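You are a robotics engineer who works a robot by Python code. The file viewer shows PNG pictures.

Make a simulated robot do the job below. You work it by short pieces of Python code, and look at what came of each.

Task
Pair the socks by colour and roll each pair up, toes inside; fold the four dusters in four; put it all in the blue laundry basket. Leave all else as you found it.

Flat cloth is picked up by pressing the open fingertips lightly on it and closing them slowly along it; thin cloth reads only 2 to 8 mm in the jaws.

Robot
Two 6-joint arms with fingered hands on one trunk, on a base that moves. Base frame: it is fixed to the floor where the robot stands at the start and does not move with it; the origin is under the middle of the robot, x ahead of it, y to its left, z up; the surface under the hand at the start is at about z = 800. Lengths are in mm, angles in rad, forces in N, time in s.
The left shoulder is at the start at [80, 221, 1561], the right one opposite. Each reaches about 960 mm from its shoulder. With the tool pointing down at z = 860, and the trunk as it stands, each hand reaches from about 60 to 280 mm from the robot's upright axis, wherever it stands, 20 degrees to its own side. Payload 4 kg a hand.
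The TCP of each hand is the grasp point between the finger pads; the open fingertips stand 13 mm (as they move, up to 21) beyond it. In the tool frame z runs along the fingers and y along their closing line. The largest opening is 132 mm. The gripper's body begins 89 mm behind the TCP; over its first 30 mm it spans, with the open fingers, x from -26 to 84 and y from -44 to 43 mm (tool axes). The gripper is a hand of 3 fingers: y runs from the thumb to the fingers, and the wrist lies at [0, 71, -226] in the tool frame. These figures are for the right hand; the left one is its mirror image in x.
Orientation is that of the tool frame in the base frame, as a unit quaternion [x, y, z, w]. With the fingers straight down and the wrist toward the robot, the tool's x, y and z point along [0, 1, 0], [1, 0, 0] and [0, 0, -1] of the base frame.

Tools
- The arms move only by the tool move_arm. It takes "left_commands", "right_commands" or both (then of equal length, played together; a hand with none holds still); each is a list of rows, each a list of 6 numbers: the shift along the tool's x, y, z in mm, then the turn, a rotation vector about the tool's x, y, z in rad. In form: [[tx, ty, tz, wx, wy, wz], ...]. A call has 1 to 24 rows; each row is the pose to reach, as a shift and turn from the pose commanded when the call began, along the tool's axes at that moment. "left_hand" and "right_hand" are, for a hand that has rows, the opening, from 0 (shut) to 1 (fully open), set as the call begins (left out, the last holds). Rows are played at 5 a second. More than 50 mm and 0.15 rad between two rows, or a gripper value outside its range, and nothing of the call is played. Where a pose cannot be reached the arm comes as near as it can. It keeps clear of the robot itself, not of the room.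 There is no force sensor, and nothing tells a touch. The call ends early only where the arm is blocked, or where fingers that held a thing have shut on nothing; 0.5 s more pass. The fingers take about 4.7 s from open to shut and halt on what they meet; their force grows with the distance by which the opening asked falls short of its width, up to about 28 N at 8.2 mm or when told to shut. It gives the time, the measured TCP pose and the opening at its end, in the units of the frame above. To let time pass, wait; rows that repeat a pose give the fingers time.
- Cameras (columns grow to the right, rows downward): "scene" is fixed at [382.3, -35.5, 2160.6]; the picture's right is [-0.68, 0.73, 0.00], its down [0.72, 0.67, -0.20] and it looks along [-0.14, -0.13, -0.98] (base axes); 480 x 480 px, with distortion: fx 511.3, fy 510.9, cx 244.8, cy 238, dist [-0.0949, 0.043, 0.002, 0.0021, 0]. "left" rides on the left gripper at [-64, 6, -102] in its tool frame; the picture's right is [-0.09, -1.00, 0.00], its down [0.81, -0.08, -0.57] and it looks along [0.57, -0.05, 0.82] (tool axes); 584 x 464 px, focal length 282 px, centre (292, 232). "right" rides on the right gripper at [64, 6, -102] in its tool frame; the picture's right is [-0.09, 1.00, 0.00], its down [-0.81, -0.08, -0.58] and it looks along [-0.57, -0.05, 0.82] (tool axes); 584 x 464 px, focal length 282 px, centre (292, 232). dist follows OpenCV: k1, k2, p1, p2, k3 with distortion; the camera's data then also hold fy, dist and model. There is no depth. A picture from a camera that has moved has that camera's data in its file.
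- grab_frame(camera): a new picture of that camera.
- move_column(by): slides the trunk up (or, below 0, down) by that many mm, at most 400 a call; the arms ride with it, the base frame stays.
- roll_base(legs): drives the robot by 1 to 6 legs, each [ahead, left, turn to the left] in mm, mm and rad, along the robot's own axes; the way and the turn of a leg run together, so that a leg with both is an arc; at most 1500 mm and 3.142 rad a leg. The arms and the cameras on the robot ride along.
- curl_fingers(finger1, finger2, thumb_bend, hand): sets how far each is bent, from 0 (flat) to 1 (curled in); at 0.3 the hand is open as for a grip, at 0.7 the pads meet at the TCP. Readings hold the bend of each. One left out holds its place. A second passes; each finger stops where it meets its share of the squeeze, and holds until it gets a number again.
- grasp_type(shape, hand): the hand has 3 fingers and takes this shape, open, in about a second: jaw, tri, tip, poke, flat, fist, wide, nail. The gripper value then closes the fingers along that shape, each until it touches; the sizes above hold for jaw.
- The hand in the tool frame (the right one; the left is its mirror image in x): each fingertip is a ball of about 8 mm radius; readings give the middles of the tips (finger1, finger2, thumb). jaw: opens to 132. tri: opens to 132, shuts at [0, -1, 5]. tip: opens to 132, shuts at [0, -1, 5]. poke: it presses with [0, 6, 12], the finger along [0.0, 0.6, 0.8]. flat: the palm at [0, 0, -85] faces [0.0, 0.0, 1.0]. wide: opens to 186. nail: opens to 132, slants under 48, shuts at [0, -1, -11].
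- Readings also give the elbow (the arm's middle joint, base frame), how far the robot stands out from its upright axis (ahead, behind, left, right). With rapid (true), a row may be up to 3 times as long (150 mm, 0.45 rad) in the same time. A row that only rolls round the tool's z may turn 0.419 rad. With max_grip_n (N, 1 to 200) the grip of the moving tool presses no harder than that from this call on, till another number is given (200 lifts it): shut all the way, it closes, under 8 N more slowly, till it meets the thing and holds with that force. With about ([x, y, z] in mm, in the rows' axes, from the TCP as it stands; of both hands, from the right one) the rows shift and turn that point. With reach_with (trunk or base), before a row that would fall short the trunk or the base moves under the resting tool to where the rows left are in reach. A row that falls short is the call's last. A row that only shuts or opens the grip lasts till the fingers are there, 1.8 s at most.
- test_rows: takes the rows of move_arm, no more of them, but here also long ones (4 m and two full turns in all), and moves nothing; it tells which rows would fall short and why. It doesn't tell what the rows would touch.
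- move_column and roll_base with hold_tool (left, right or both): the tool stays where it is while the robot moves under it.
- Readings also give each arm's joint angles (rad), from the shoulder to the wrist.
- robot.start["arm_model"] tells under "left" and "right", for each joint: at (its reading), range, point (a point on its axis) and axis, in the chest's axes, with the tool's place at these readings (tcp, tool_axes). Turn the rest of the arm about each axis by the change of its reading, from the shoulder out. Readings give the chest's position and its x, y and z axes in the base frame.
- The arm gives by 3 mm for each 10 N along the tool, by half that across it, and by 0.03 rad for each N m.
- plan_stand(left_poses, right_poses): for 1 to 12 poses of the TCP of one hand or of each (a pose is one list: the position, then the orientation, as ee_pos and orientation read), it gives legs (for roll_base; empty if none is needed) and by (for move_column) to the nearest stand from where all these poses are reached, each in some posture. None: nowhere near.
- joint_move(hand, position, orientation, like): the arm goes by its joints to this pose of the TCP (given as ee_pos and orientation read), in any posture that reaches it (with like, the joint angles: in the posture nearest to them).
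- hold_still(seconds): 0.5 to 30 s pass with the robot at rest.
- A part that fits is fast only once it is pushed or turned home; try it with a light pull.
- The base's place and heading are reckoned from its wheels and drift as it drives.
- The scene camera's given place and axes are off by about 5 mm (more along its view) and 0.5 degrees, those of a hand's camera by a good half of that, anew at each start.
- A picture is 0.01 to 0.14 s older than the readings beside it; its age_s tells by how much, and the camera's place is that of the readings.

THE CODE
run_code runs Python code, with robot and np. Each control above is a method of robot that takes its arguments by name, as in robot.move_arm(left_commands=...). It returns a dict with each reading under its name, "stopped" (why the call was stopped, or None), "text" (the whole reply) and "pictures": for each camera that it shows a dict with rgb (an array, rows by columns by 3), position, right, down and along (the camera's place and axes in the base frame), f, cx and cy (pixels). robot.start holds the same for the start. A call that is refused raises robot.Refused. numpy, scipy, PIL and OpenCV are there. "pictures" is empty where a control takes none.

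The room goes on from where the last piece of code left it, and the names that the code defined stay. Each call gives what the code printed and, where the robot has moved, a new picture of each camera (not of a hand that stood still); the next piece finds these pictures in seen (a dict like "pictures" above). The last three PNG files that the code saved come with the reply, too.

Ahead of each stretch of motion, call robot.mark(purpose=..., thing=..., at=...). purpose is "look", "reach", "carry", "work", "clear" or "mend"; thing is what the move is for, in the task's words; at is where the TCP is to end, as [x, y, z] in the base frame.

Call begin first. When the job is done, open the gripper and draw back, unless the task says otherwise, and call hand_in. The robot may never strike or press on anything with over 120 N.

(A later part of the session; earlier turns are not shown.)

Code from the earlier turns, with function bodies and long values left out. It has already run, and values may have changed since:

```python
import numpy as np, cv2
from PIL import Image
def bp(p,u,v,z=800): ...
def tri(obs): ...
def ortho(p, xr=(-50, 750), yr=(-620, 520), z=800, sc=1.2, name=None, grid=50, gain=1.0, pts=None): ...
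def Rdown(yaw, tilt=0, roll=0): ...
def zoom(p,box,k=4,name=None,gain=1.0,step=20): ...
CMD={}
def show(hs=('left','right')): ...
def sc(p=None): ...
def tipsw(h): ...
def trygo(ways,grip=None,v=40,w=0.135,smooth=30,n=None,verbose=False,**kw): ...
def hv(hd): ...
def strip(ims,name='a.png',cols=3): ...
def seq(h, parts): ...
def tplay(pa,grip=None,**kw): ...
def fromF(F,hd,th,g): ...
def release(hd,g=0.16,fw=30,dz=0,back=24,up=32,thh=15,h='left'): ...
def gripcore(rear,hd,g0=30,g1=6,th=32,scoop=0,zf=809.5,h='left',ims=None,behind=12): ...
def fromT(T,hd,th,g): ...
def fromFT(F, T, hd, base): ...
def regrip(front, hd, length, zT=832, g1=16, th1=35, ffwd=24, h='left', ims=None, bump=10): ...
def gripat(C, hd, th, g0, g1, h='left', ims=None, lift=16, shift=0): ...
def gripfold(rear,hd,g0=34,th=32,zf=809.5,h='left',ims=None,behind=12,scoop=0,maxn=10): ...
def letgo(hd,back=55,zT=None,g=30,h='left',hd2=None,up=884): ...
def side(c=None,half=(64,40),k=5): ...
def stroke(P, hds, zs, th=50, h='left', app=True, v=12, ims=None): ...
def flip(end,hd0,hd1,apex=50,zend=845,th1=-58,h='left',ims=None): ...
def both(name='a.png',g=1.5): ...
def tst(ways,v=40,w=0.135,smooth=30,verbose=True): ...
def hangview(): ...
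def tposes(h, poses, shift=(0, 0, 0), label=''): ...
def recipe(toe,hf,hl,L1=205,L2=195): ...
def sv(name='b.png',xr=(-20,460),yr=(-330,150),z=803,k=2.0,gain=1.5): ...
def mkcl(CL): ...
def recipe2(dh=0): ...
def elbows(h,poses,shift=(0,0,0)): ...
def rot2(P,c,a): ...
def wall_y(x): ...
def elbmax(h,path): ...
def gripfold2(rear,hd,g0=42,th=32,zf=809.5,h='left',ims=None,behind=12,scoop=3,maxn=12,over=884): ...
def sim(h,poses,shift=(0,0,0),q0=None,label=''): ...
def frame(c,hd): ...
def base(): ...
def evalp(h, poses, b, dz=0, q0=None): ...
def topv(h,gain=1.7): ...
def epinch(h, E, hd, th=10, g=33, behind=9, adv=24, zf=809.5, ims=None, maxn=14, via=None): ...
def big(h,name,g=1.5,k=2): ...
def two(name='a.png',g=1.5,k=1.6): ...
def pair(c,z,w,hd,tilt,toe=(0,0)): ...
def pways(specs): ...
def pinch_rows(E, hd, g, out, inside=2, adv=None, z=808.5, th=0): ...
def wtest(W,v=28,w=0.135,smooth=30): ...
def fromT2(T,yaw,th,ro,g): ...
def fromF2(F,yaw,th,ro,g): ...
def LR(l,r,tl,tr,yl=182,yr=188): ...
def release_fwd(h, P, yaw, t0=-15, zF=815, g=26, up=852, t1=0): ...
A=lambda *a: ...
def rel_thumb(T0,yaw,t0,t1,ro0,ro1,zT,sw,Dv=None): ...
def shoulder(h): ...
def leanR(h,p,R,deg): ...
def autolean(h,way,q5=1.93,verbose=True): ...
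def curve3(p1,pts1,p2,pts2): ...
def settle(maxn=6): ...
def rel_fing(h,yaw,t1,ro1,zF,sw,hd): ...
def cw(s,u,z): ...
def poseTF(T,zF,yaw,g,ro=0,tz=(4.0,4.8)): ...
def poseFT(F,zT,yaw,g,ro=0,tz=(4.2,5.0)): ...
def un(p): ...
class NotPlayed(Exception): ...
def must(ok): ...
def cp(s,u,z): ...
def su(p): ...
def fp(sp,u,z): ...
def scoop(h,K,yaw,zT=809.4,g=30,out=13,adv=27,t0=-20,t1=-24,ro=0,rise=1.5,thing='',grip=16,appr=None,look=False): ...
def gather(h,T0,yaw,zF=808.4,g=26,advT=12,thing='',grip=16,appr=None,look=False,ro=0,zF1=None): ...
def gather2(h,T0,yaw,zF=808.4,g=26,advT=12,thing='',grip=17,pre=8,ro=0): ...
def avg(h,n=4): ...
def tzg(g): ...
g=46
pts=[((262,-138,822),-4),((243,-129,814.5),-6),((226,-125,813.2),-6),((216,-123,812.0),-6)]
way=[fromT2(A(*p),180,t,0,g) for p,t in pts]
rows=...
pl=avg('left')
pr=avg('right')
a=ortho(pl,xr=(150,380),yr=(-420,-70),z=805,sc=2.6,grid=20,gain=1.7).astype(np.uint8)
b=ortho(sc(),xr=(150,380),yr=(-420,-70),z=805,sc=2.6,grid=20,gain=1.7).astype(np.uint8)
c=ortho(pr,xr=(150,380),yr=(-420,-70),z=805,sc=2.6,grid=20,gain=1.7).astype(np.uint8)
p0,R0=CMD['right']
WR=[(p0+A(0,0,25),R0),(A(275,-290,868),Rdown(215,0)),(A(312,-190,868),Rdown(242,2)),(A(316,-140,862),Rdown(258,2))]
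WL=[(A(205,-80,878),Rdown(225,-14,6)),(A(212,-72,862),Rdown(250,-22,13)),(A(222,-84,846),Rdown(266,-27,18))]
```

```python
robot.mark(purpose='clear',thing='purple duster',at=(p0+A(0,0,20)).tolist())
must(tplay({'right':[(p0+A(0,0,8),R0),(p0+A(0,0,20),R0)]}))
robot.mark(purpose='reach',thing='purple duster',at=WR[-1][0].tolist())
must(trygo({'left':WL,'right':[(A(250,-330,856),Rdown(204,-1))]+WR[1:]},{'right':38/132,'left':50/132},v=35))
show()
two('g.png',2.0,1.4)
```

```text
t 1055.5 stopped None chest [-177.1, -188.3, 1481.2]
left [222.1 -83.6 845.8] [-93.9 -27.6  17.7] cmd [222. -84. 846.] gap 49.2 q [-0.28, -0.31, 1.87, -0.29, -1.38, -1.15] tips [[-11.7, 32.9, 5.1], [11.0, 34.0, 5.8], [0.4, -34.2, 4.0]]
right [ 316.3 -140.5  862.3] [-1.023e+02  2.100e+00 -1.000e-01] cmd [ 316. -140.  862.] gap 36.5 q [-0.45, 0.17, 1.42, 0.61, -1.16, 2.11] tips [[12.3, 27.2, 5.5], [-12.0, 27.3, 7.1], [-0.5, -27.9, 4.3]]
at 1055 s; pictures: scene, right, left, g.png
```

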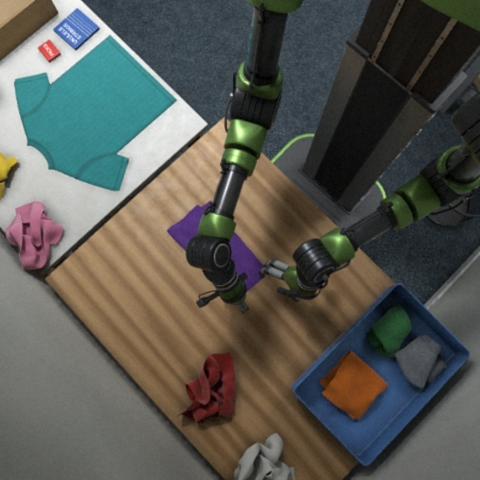

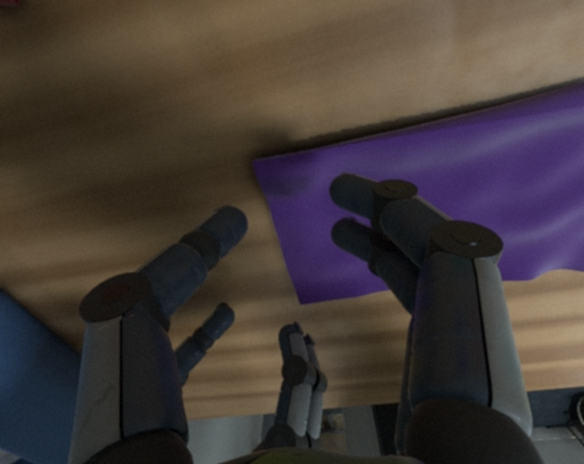

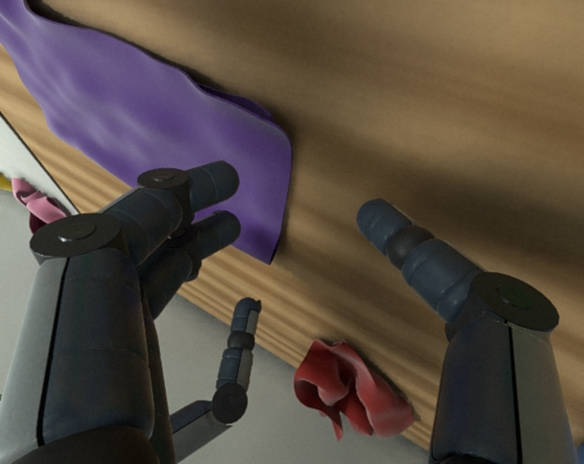

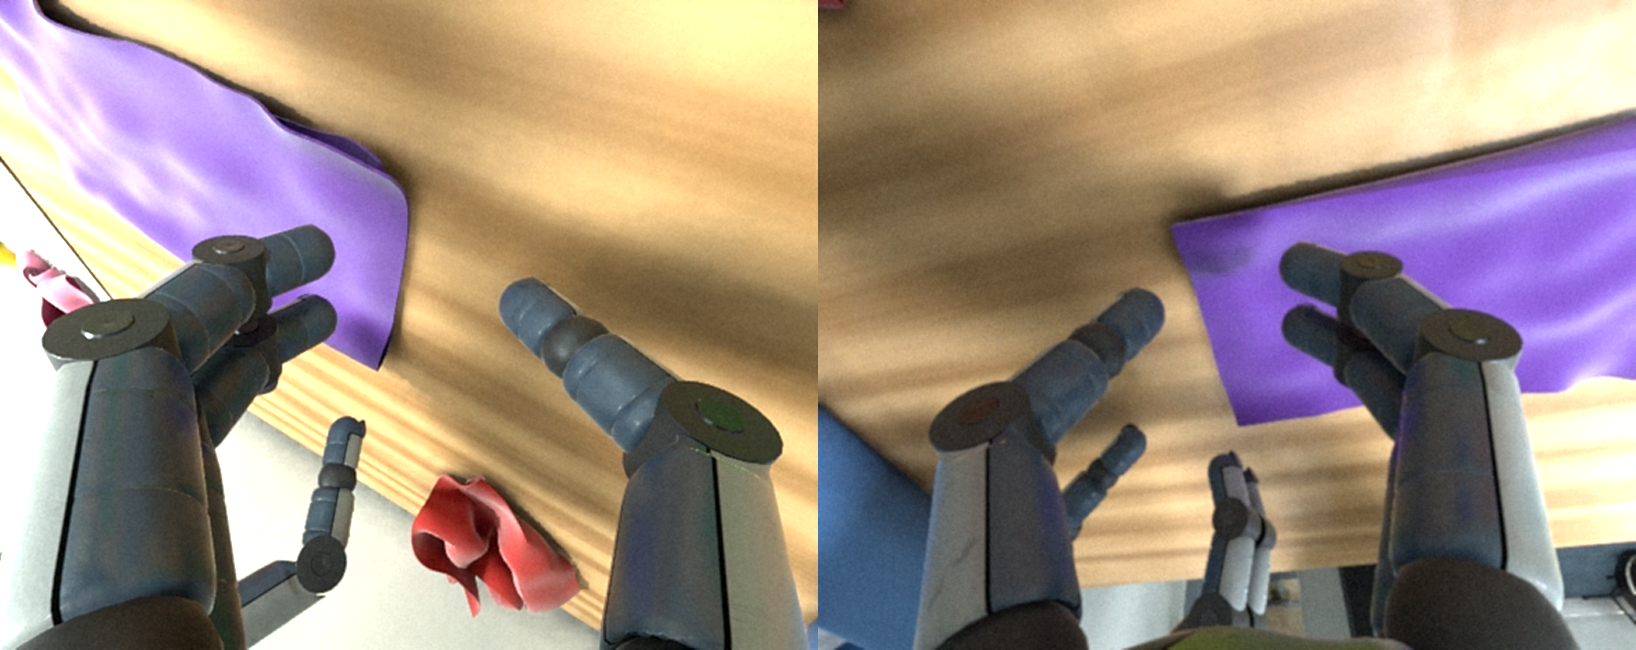

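```python
pl=avg('left');pr=avg('right');ps=sc()
a=zoom(pl,(170,60,330,290),5,gain=2.4,step=20)
b=zoom(pr,(225,115,400,320),5,gain=2.6,step=20)
strip([a,b],'i.png',2)
X,e=tri([(pl,269,264),(pr,252.5,160)]);print('spine corner',X,e)
X,e=tri([(pl,286,134),(pr,300.5,303.5)]);print('near corner',X,e)
```

```text
spine corner [ 329.96755449 -120.78766732  813.52182743] [array([-0.8, -0.8]), array([-1.7, -0.2])]
near corner [ 206.72935289 -109.80032331  811.03122543] [array([-5.2, -3.4]), array([-3.5, -1. ])]
at 1055 s; pictures: i.png
```

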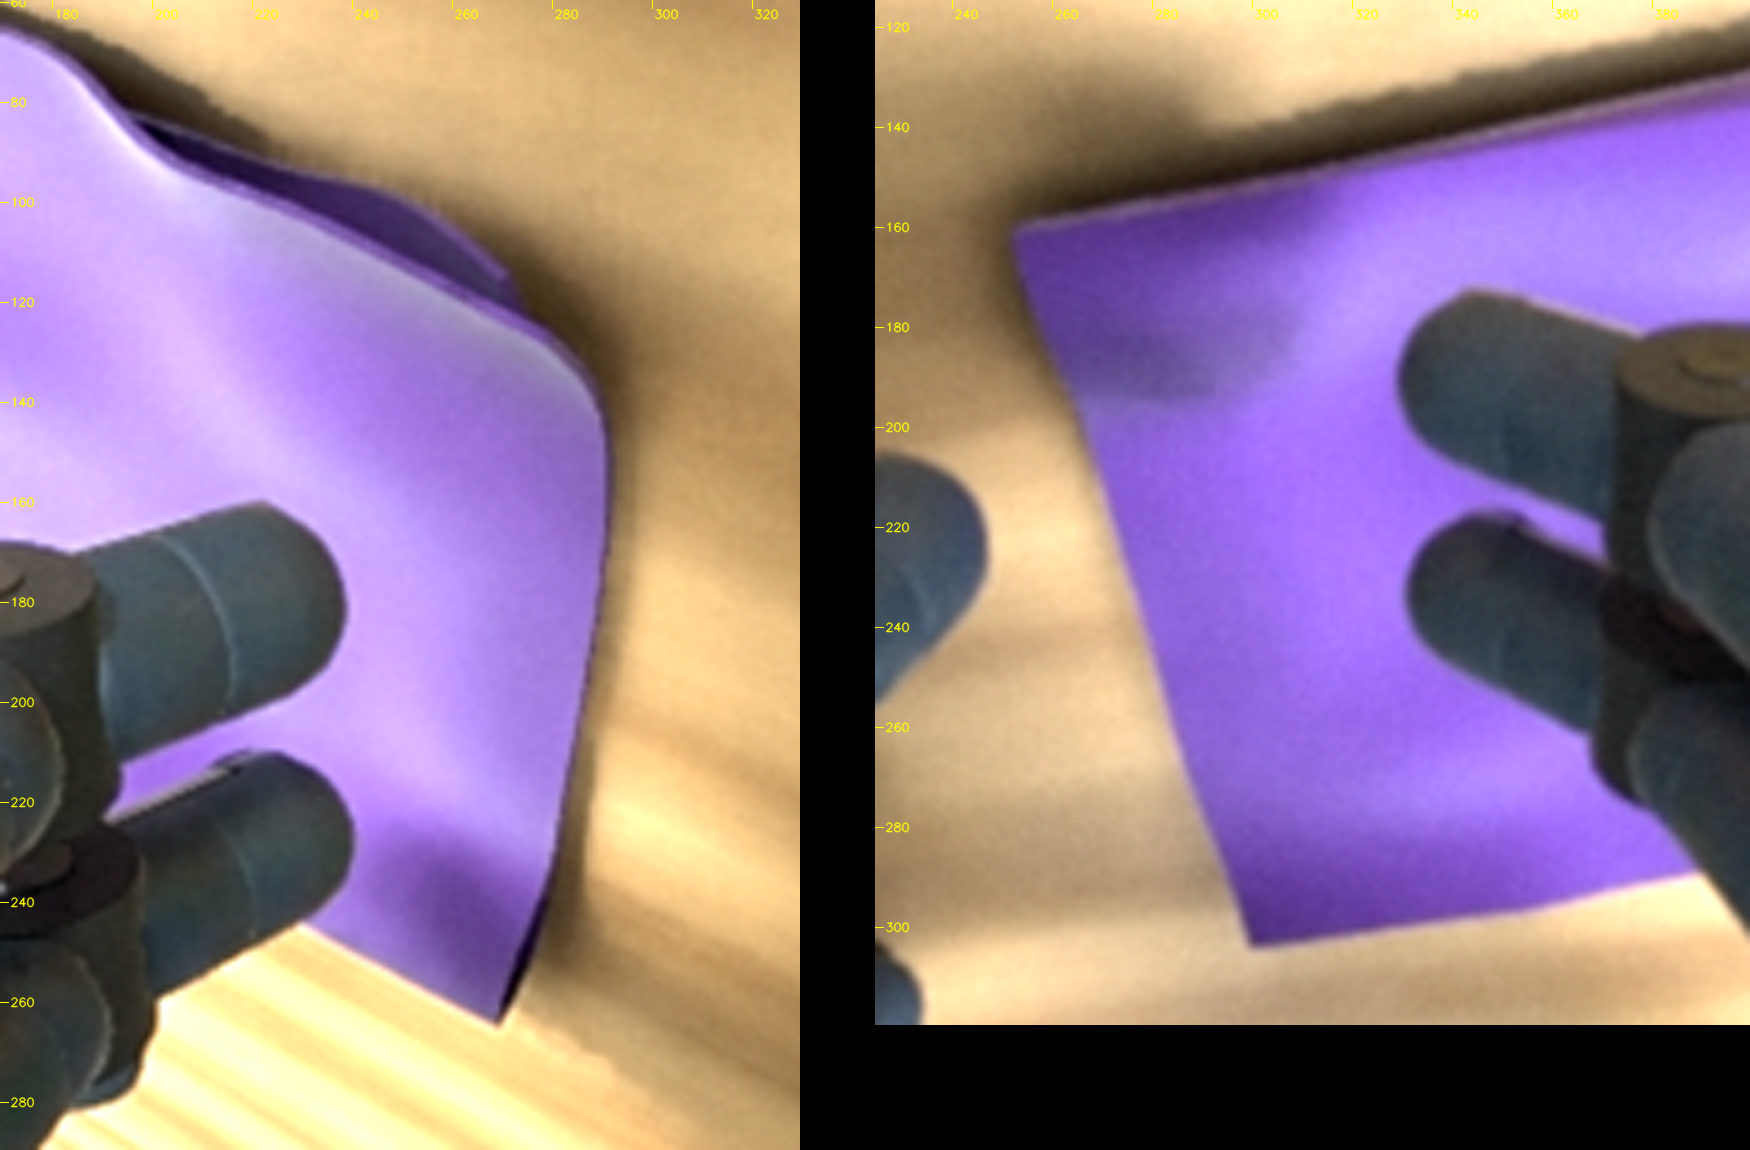

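```python
p0_,rows=scoop('right',A(329,-121.5),246,zT=808.4,g=30,out=14,adv=31,t0=-19,t1=-23,thing='purple duster',look=True)
show(('right',));print(np.round(tipsw('right'),1))
strip([p0_,topv('left',2.0)],'a.png',2)
```

```text
t 1057.1 stopped None chest [-176.9, -188.0, 1481.3]
right [ 326.8 -128.1  822.2] [-114.2  -18.8    0. ] cmd [ 326.  -128.3  820. ] gap 30.2 q [-0.6, 0.41, 1.0, 0.22, -1.1, 2.52] tips [[11.5, 23.5, 4.5], [-12.3, 21.8, 5.9], [-0.4, -23.7, 3.9]]
[[ 327.6 -154.4  825.5]
 [ 306.3 -143.6  823.6]
 [ 335.1 -108.6  810.9]]
at 1057 s; pictures: scene, right, a.png
```

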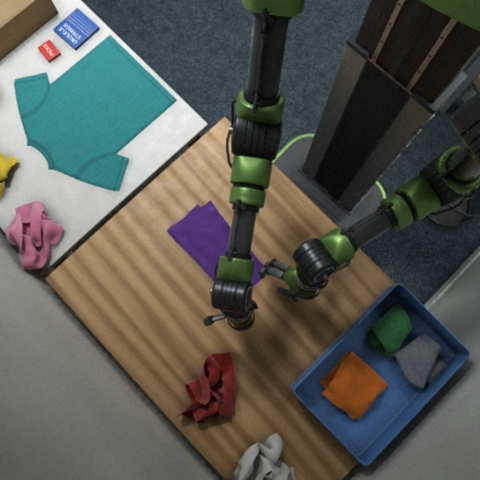

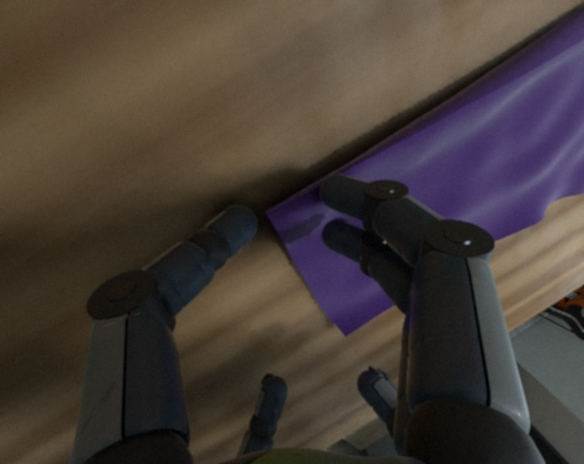

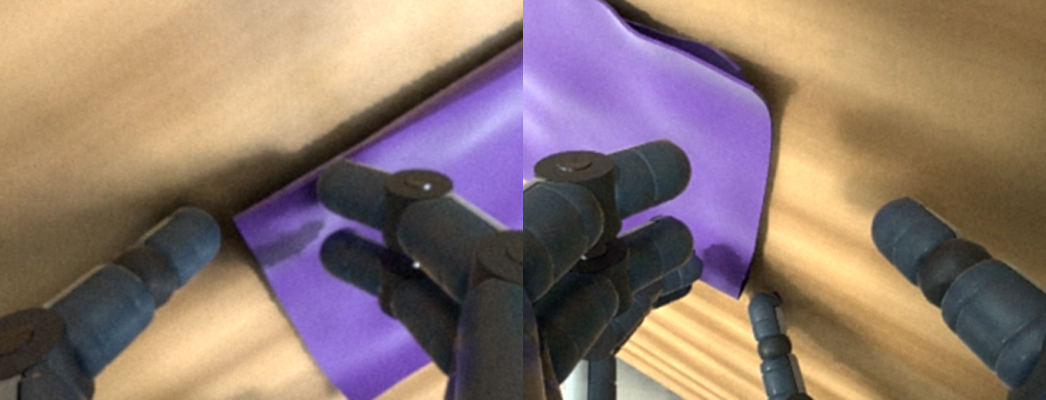

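```python
def scooprows(T0,T1,yaw,t0,t1,ro,g,yaw1=None,pre=0):
    n=int(np.ceil(g/5.6));rows=[];yaw1=yaw if yaw1 is None else yaw1
    for i in range(n+2):
        gg=max(-3,g-5.6*(i+1));k=min(1,(i+1)/n)
        T=np.array(T0)+(np.array(T1)-np.array(T0))*A(k,k,k*k)
        rows.append(fromT2(T,yaw+(yaw1-yaw)*k,t0+(t1-t0)*k,ro,gg))
    return rows
rows=scooprows(A(334.5,-108.8,806.9),A(317,-135,808.6),246,-19,-23,0,30)
robot.mark(purpose='work',thing='purple duster',at=rows[-1][0].tolist())
must(tplay({'right':rows},{'right':0},max_grip_n=16))
show(('right',));print(np.round(tipsw('right'),1))
strip([topv('right',2.4),topv('left',2.0)],'a.png',2)
```

```text
t 1059.2 stopped None chest [-177.2, -187.9, 1481.2]
right [ 315.5 -139.8  816.7] [-114.2  -23.     0.2] cmd [ 314.8 -139.9  815.2] gap 0.0 q [-0.61, 0.41, 0.98, 0.17, -1.13, 2.54] tips [[12.6, 6.8, 6.3], [-12.5, 3.8, 5.3], [0.5, -6.5, 4.2]]
[[ 323.4 -152.9  813.6]
 [ 301.8 -139.8  813.3]
 [ 317.8 -136.   810.3]]
at 1059 s; pictures: scene, right, a.png
```

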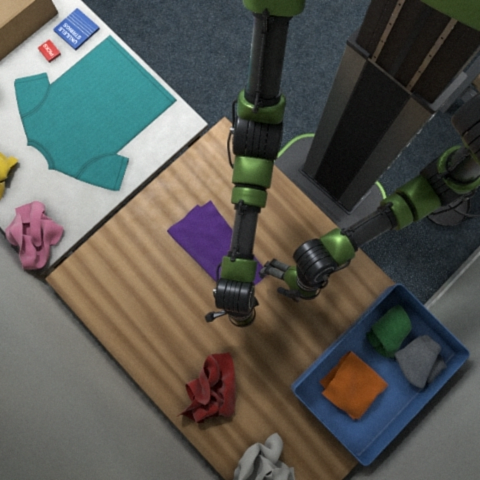

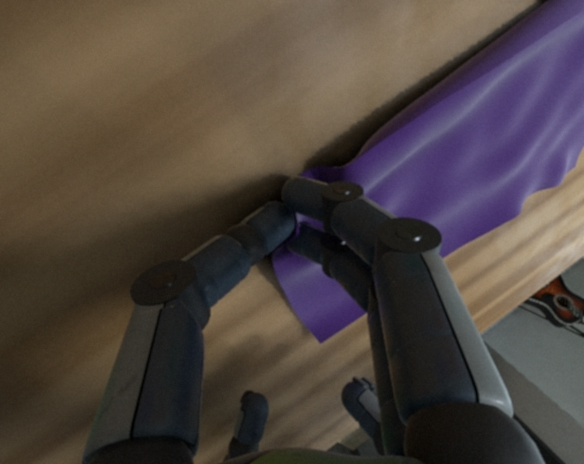

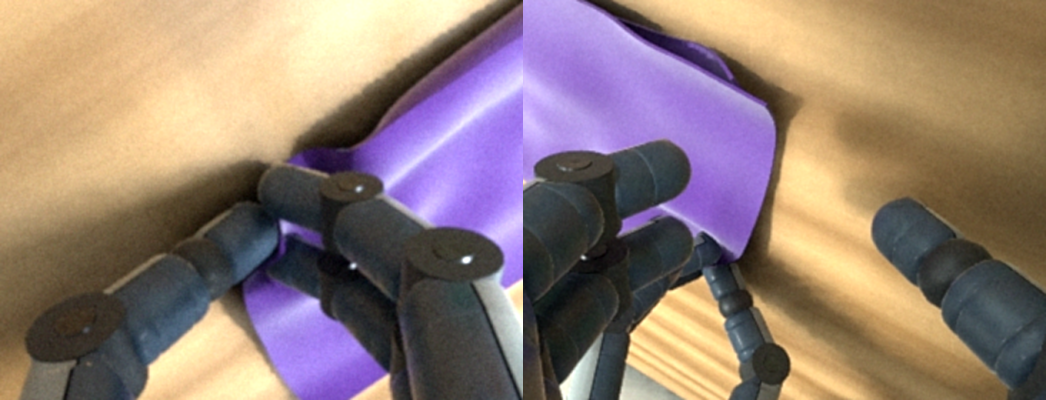

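```python
p0,R0=CMD['right']
robot.mark(purpose='work',thing='purple duster',at=(p0+A(0,0,28)).tolist())
must(trygo({'right':[(p0+A(1,-1,12),Rdown(247,-20)),(p0+A(2,-4,28),Rdown(250,-12))]},v=10,smooth=8))
show(('right',));print(np.round(tipsw('right'),1))
pl=avg('left');pr=avg('right')
a=zoom(pl,(170,60,350,320),4,gain=2.4,step=20)
b=zoom(pr,(215,115,420,360),4,gain=2.8,step=20)
strip([a,b],'j.png',2)
```

```text
t 1060.5 stopped None chest [-176.9, -188.0, 1481.3]
right [ 317.1 -143.9  844.4] [-110.1  -12.1    0.2] cmd [ 316.8 -143.9  843.2] gap 0.0 q [-0.55, 0.27, 1.27, 0.32, -1.17, 2.39] tips [[12.6, 6.8, 6.3], [-12.5, 3.8, 5.3], [0.6, -6.0, 3.9]]
[[ 326.2 -155.7  839.7]
 [ 303.7 -144.2  840. ]
 [ 319.4 -139.4  839.3]]
at 1061 s; pictures: scene, right, j.png
```

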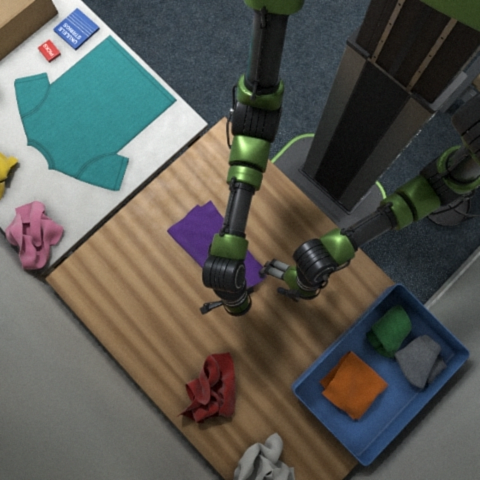

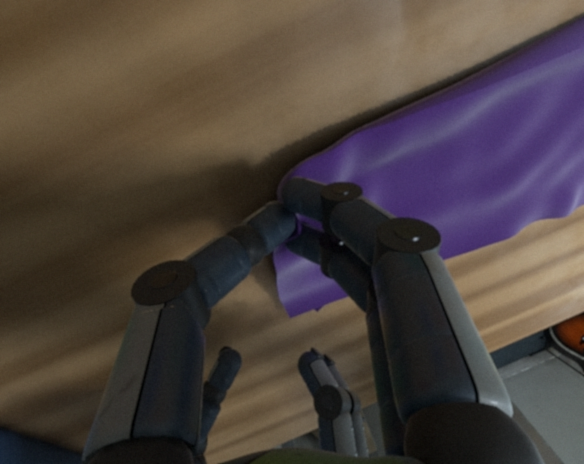

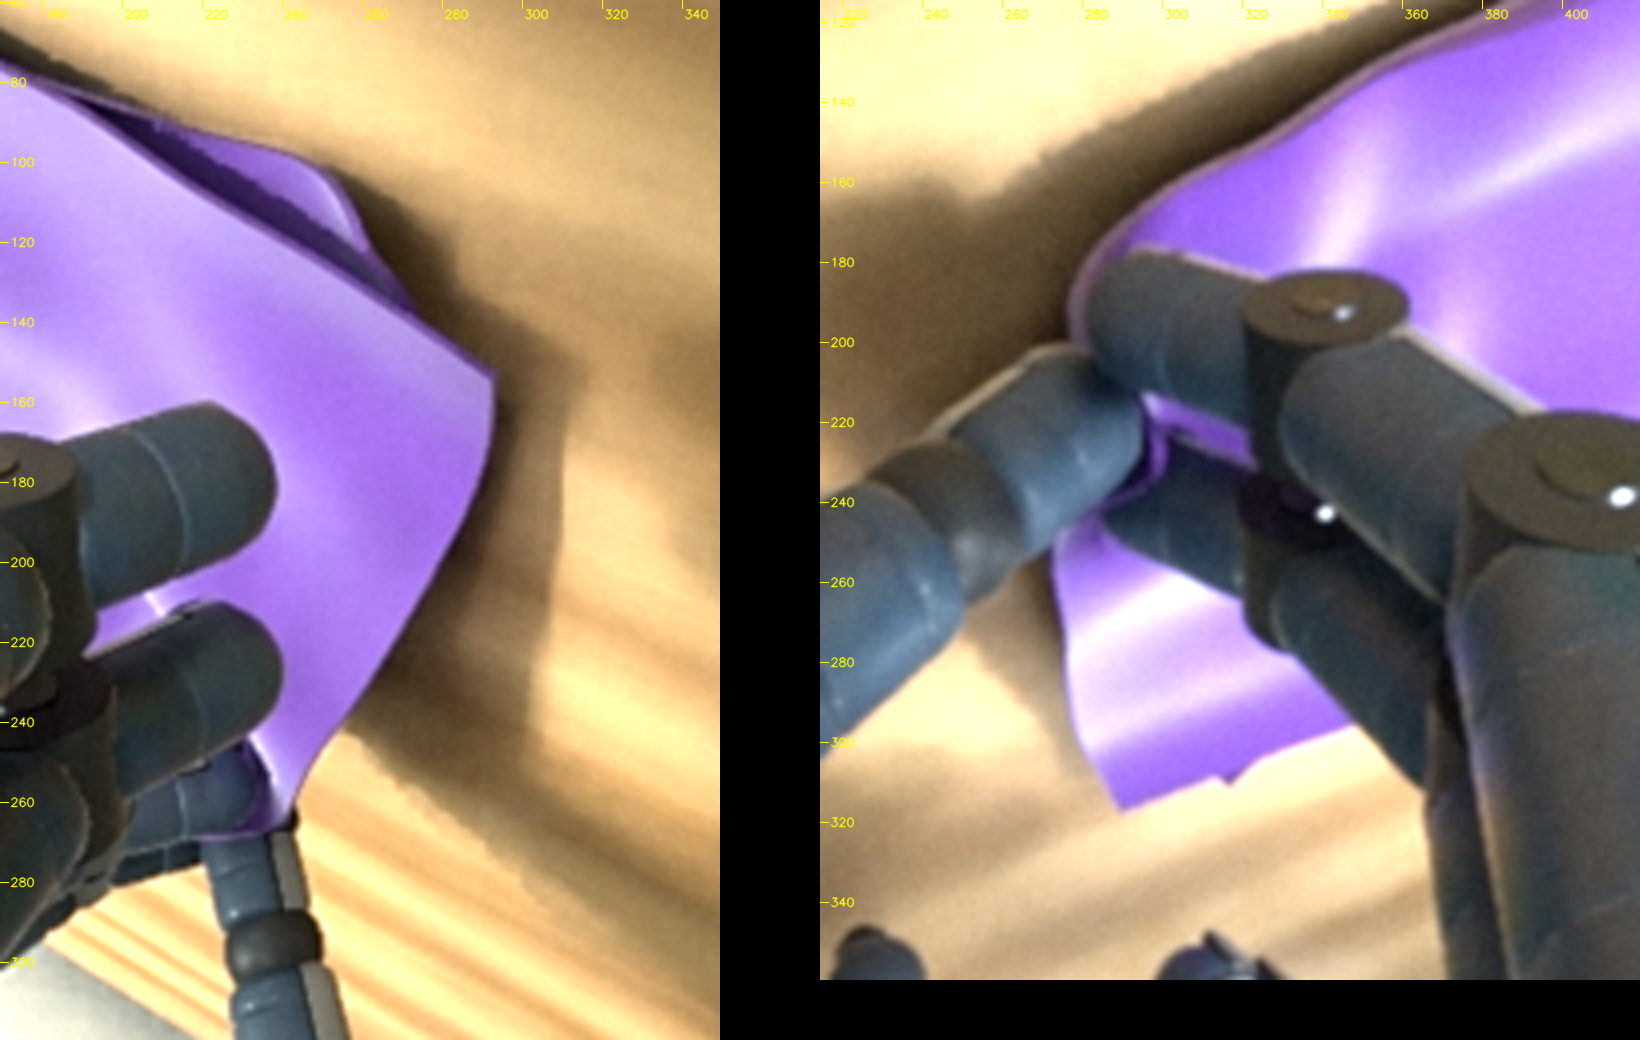

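```python
PL,RL=fromT2(A(243,-84,812),268,-31,18,50)
print(PL)
robot.mark(purpose='work',thing='purple duster',at=[316,-152,888])
must(trygo({'right':[(A(317,-147,865),Rdown(256,-2)),(A(316,-152,888),Rdown(262,8))],'left':[(PL+A(-3,14,8),RL),(PL+A(0,6,0),RL)]},v=14,smooth=10))
show();print(np.round(tipsw('left'),1))
two('g.png',2.2,1.5)
```

```text
[ 240.81596428 -111.12466882  832.77215273]
t 1062.4 stopped None chest [-177.0, -188.5, 1481.2]
left [ 240.5 -105.5  832.7] [-92.1 -31.3  17.8] cmd [ 240.8 -105.1  832.8] gap 49.2 q [-0.3, -0.25, 1.77, -0.24, -1.34, -1.09] tips [[-11.7, 32.9, 5.1], [11.0, 34.0, 5.8], [0.4, -34.2, 4.0]]
right [ 316.3 -152.6  888.7] [-98.    8.    0.2] cmd [ 316. -152.  888.] gap 0.0 q [-0.38, 0.13, 1.52, 0.75, -1.25, 1.99] tips [[12.6, 6.8, 6.3], [-12.5, 3.8, 5.3], [0.6, -6.0, 3.9]]
[[ 229.7 -137.6  842.6]
 [ 251.6 -136.1  848.5]
 [ 243.1  -78.3  811.8]]
at 1062 s; pictures: scene, right, left, g.png
```

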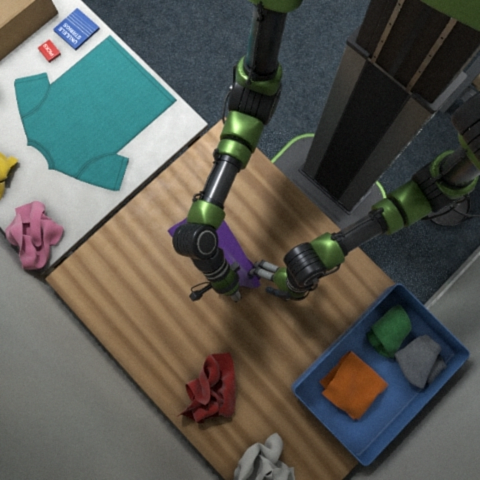

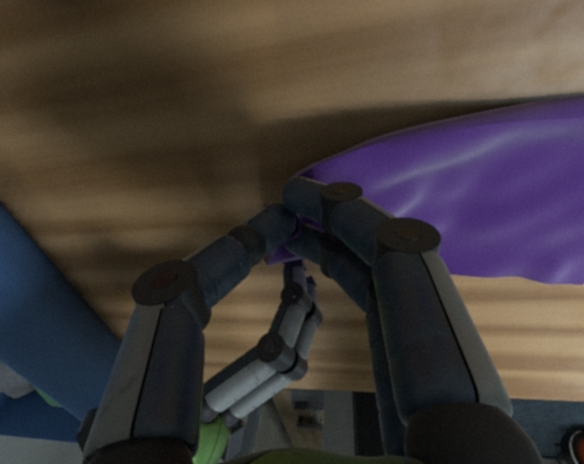

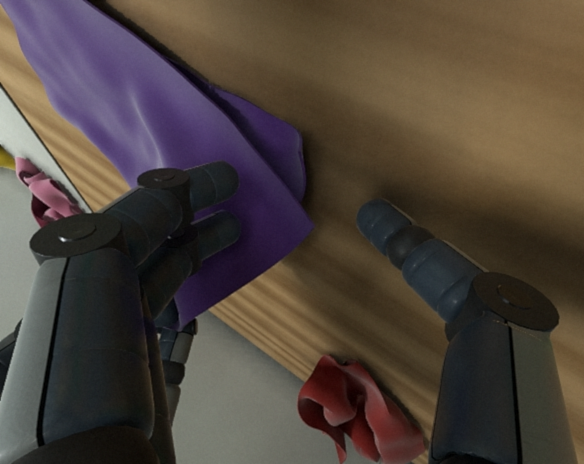

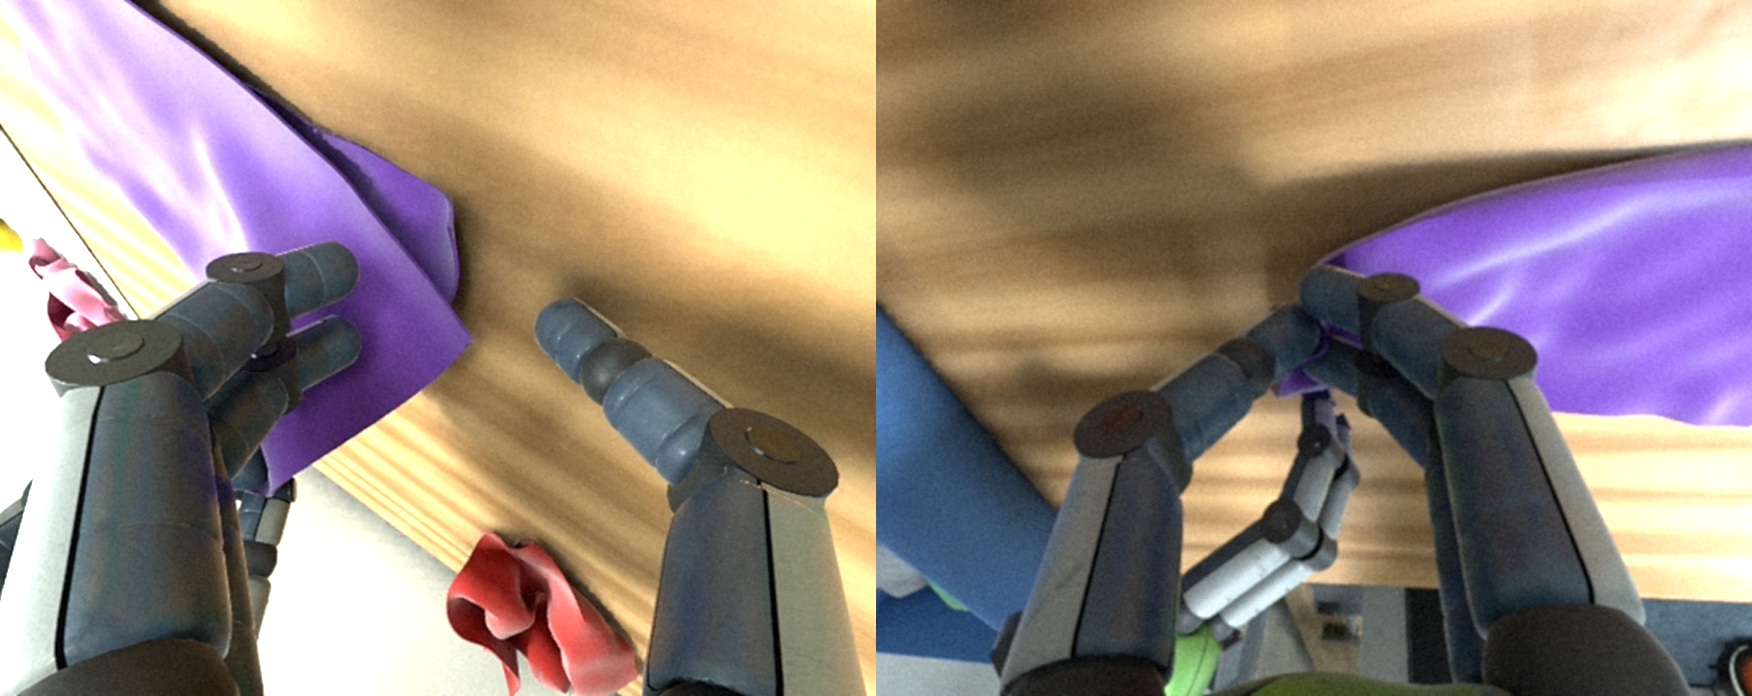

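```python
pl=avg('left');pr=avg('right');ps=sc()
a=zoom(pl,(150,60,400,350),4,gain=3.2,step=20)
b=zoom(pr,(230,160,380,330),6,gain=3.0,step=20)
c=ortho(ps,xr=(160,380),yr=(-300,-60),z=810,sc=4,grid=20,gain=2.0)
strip([a,b],'k.png',2);Image.fromarray(c).save('b.png')
print(tri([(pl,313.5,227),(pr,265.5,264.5)]))
for uv in [(301,134),(306,180),(302,202),(215,84)]: print(uv,bp(pl,*uv,803),bp(pl,*uv,812))
```

```text
(array([ 241.99709388, -101.13364476,  828.14260077]), [array([-7.6, -8.1]), array([-6.1, -0.8])])
(301, 134) [ 220.8871175  -121.26697277  803.        ] [ 214.37822356 -116.33535552  812.        ]
(306, 180) [ 245.18077579 -115.87971169  803.        ] [ 236.47225484 -111.43587462  812.        ]
(302, 202) [ 261.68361723 -116.62855551  803.        ] [ 251.48087523 -112.11691568  812.        ]
(215, 84) [ 213.47869103 -170.8289854   803.        ] [ 207.64058017 -161.40986198  812.        ]
at 1062 s; pictures: k.png, b.png
```

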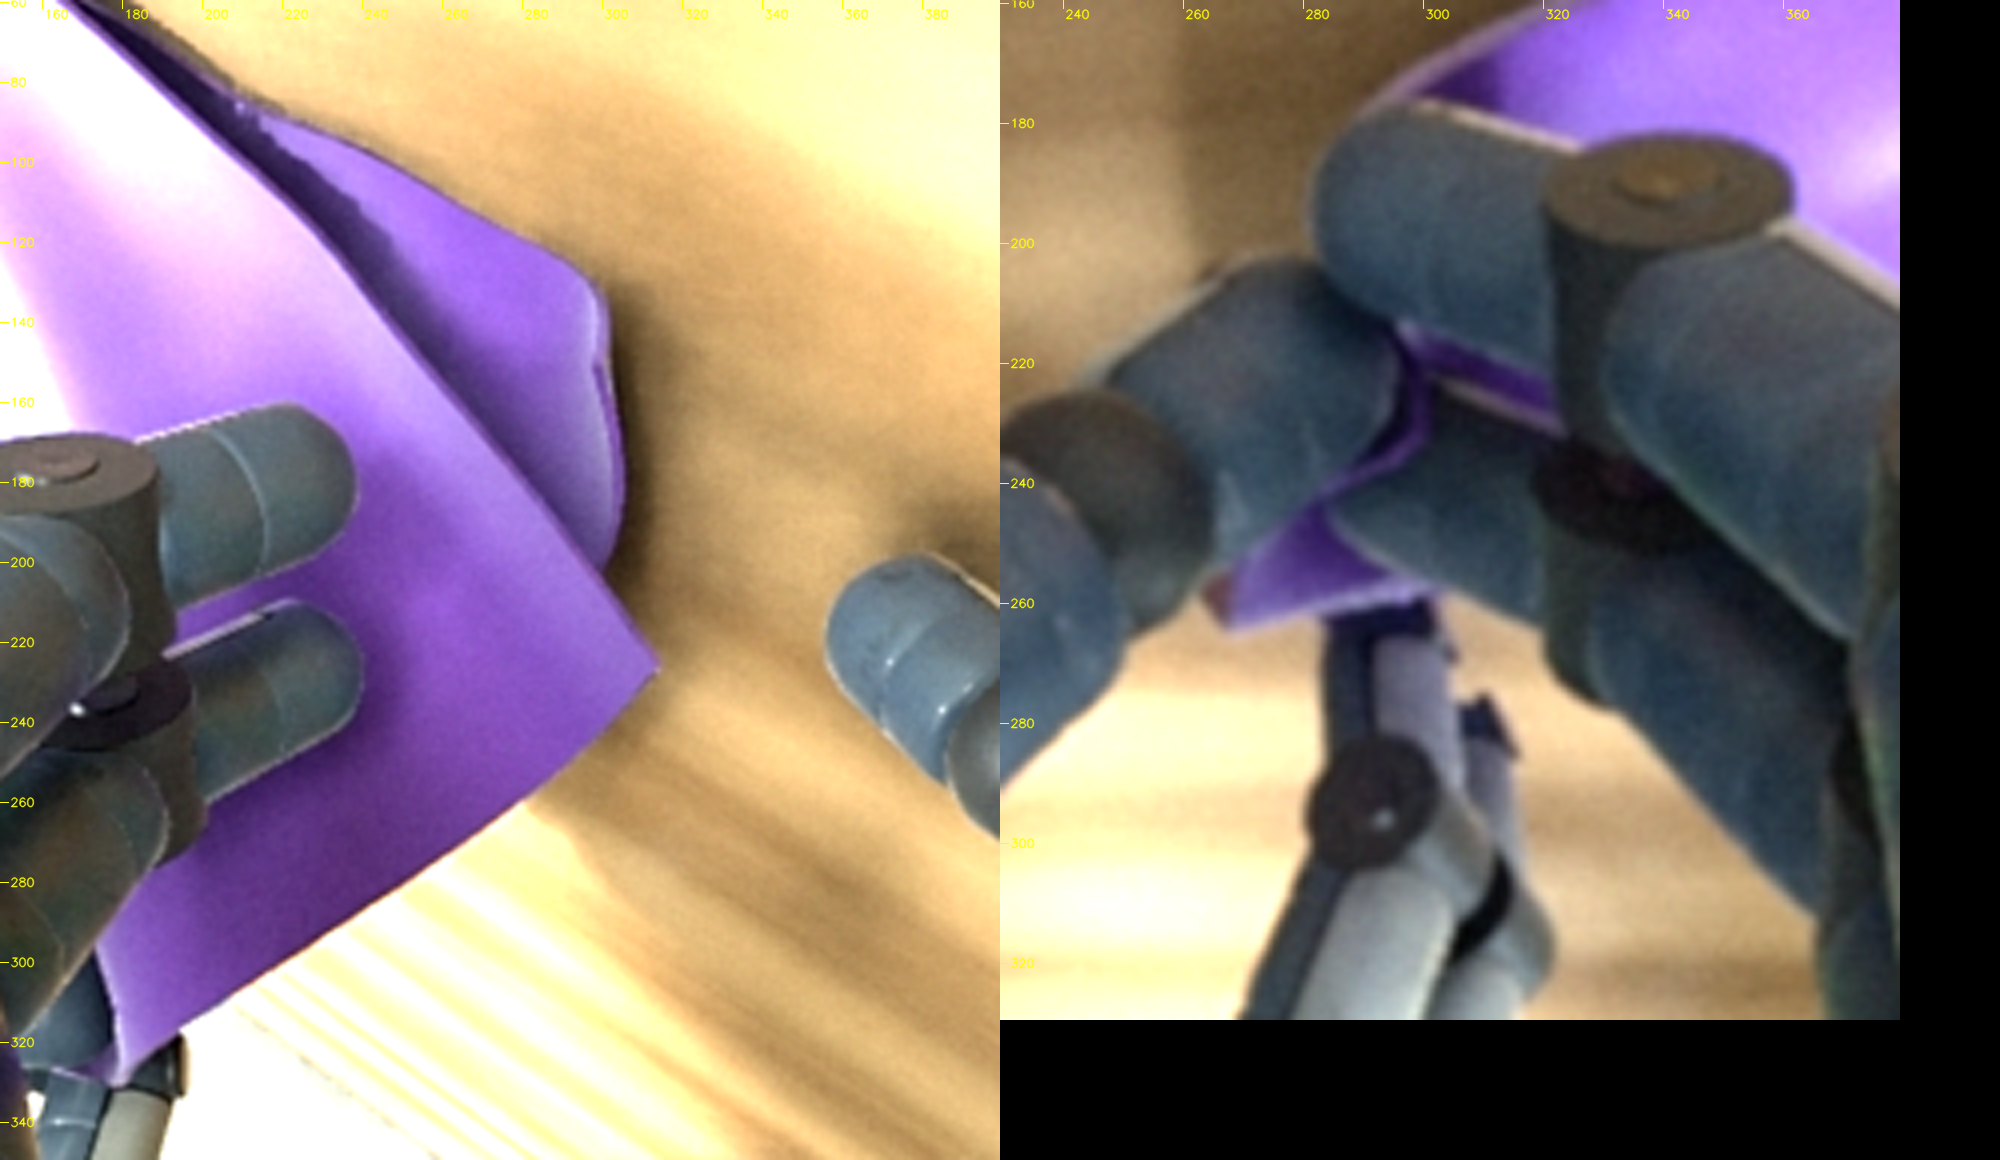

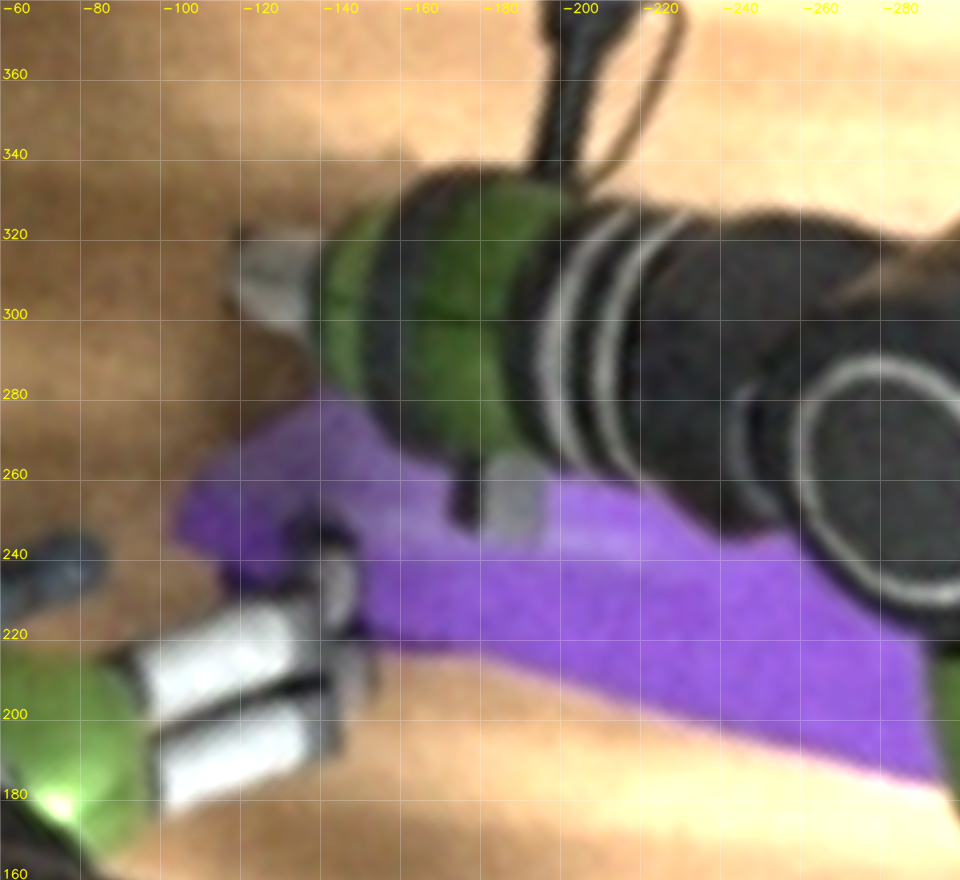

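```python
robot.mark(purpose='work',thing='purple duster',at=[309,-152,852])
must(trygo({'right':[(A(313,-153,870),Rdown(264,8)),(A(309,-152,852),Rdown(266,8))]},v=12,smooth=10))
show(('right',))
pl=avg('left');pr=avg('right');ps=sc()
a=zoom(pl,(150,60,400,350),4,gain=3.2,step=20)
b=zoom(pr,(210,160,400,380),5,gain=3.0,step=20)
strip([a,b],'l.png',2)
```

```text
t 1063.9 stopped None chest [-177.0, -188.5, 1481.3]
right [ 309.  -152.6  852.6] [-94.2   7.9   0.1] cmd [ 309. -152.  852.] gap 0.0 q [-0.38, 0.14, 1.4, 0.79, -1.22, 1.86] tips [[12.6, 6.8, 6.3], [-12.5, 3.8, 5.3], [0.6, -6.0, 3.9]]
at 1064 s; pictures: scene, right, l.png
```

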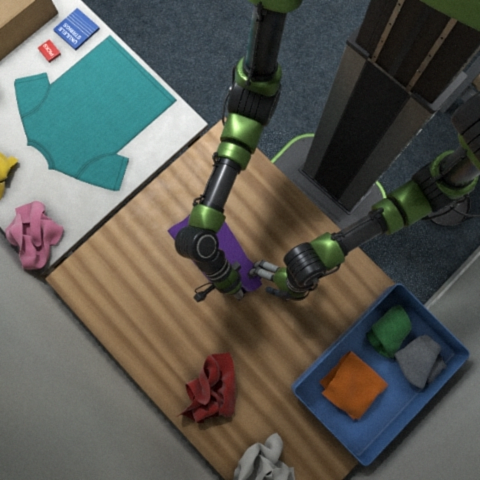

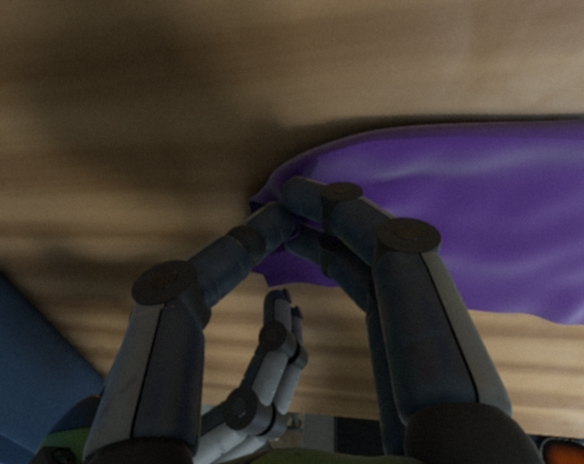

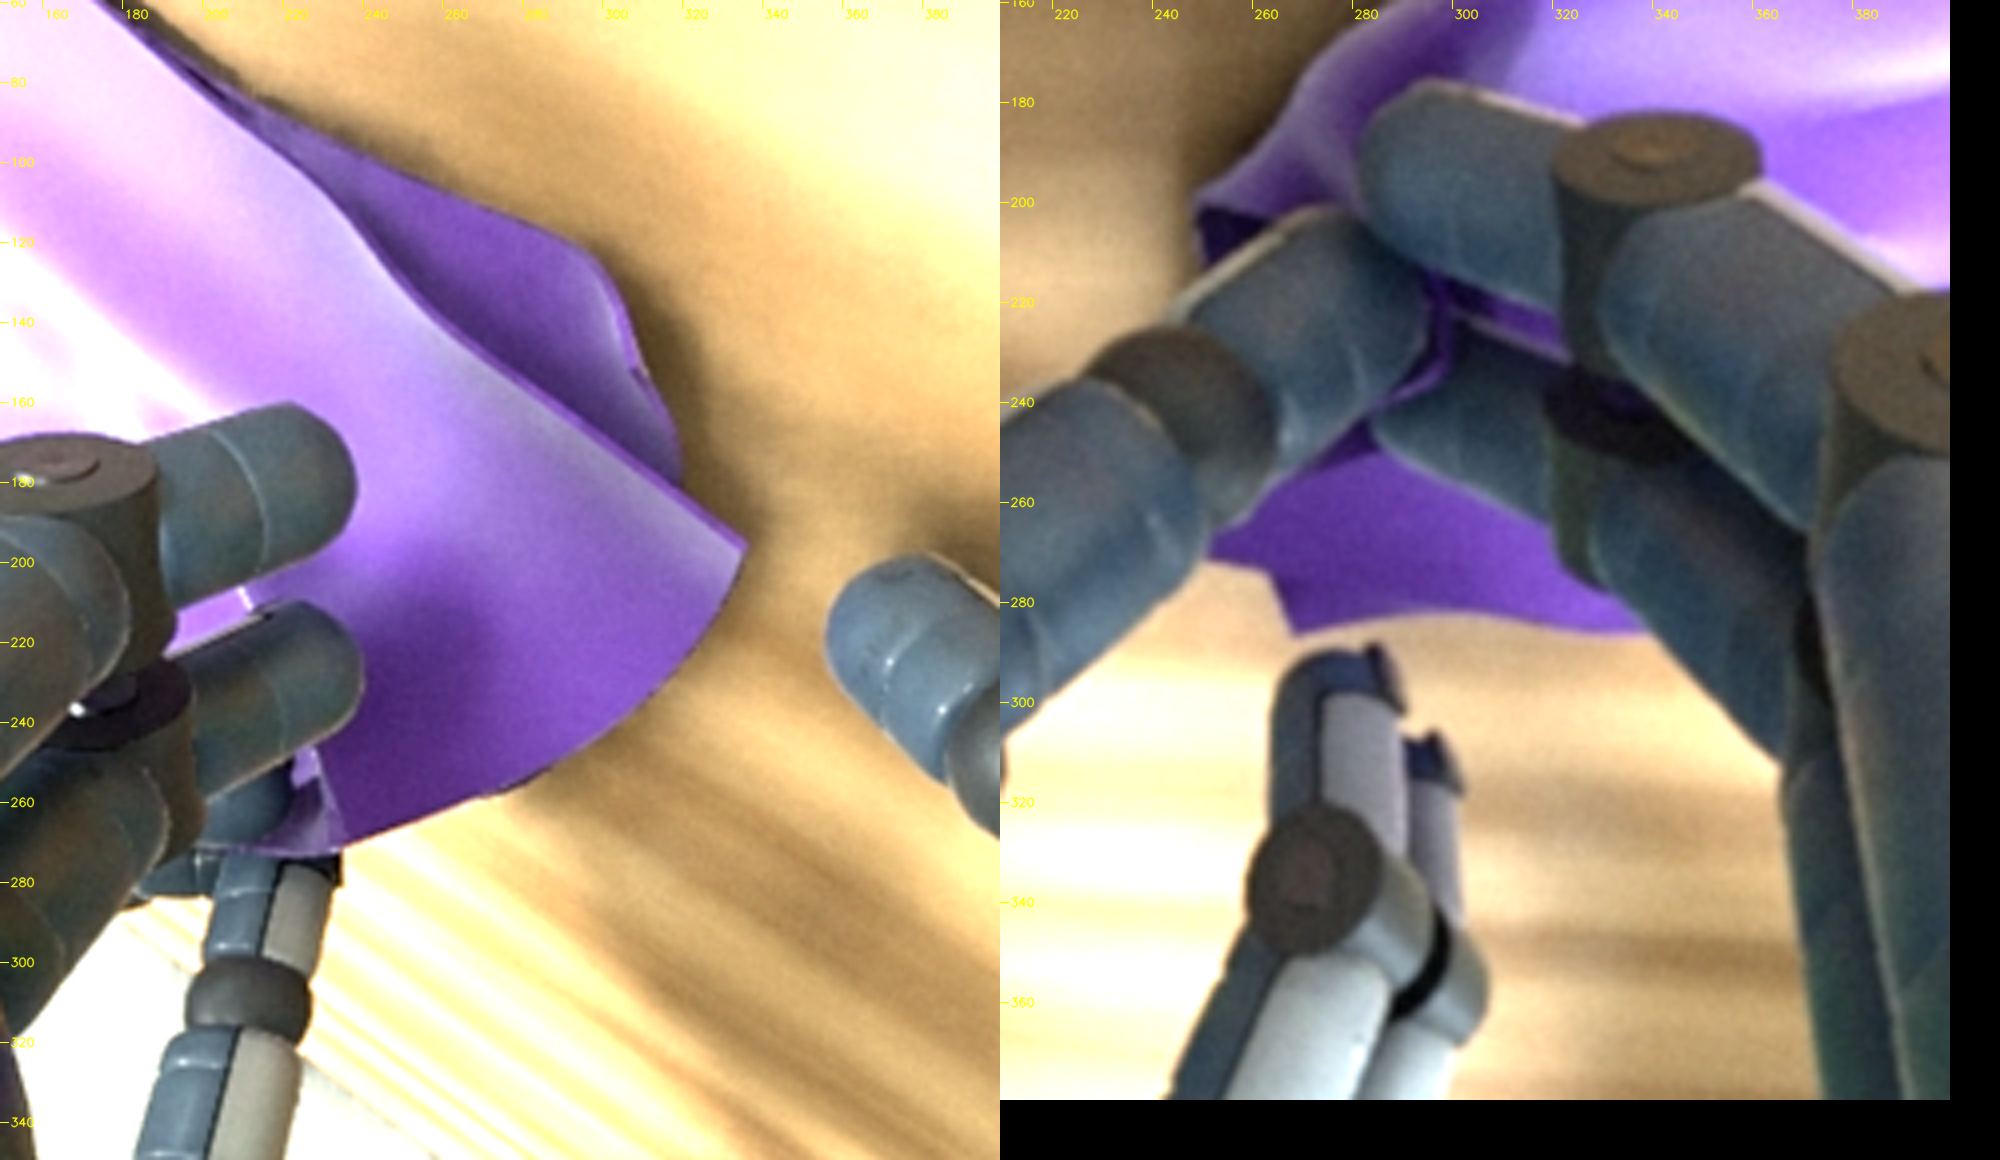

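```python
T0=A(249,-90,809.2);T1=A(251,-133,811.0)
P,R=fromT2(T0,267,-31,18,50)
robot.mark(purpose='reach',thing='purple duster',at=P.tolist())
must(trygo({'left':[(P,R)],'right':[(A(314,-157,858),Rdown(266,8))]},v=8))
print(np.round(tipsw('left'),1))
rows=scooprows(T0,T1,267,-31,-22,18,50)
robot.mark(purpose='work',thing='purple duster',at=rows[-1][0].tolist())
must(tplay({'left':rows},{'left':0},max_grip_n=17))
show();print(np.round(tipsw('left'),1))
pl=avg('left');pr=avg('right')
a=zoom(pl,(150,60,400,350),4,gain=3.2,step=20)
b=zoom(pr,(210,160,400,380),5,gain=3.0,step=20)
strip([a,b],'m.png',2)
```

```text
[[ 234.7 -148.9  841.1]
 [ 256.6 -147.7  847.1]
 [ 248.6  -90.4  811.2]]
t 1067.8 stopped None chest [-177.2, -188.7, 1481.3]
left [ 249.8 -139.   819.6] [-93.  -22.5  17.8] cmd [ 249.5 -138.5  817.3] gap 0.0 q [-0.49, -0.16, 1.67, -0.4, -1.43, -0.92] tips [[-12.1, 6.4, 7.7], [11.4, 1.4, 4.4], [-0.1, -8.2, 4.5]]
right [ 313.8 -157.5  858.4] [-94.2   7.9   0.1] cmd [ 314. -157.  858.] gap 0.0 q [-0.36, 0.14, 1.41, 0.79, -1.24, 1.86] tips [[12.6, 6.8, 6.3], [-12.5, 3.8, 5.3], [0.6, -6.0, 3.9]]
[[ 240.1 -148.7  811.9]
 [ 261.9 -141.2  819.5]
 [ 251.4 -133.2  812.5]]
at 1068 s; pictures: scene, right, left, m.png
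```

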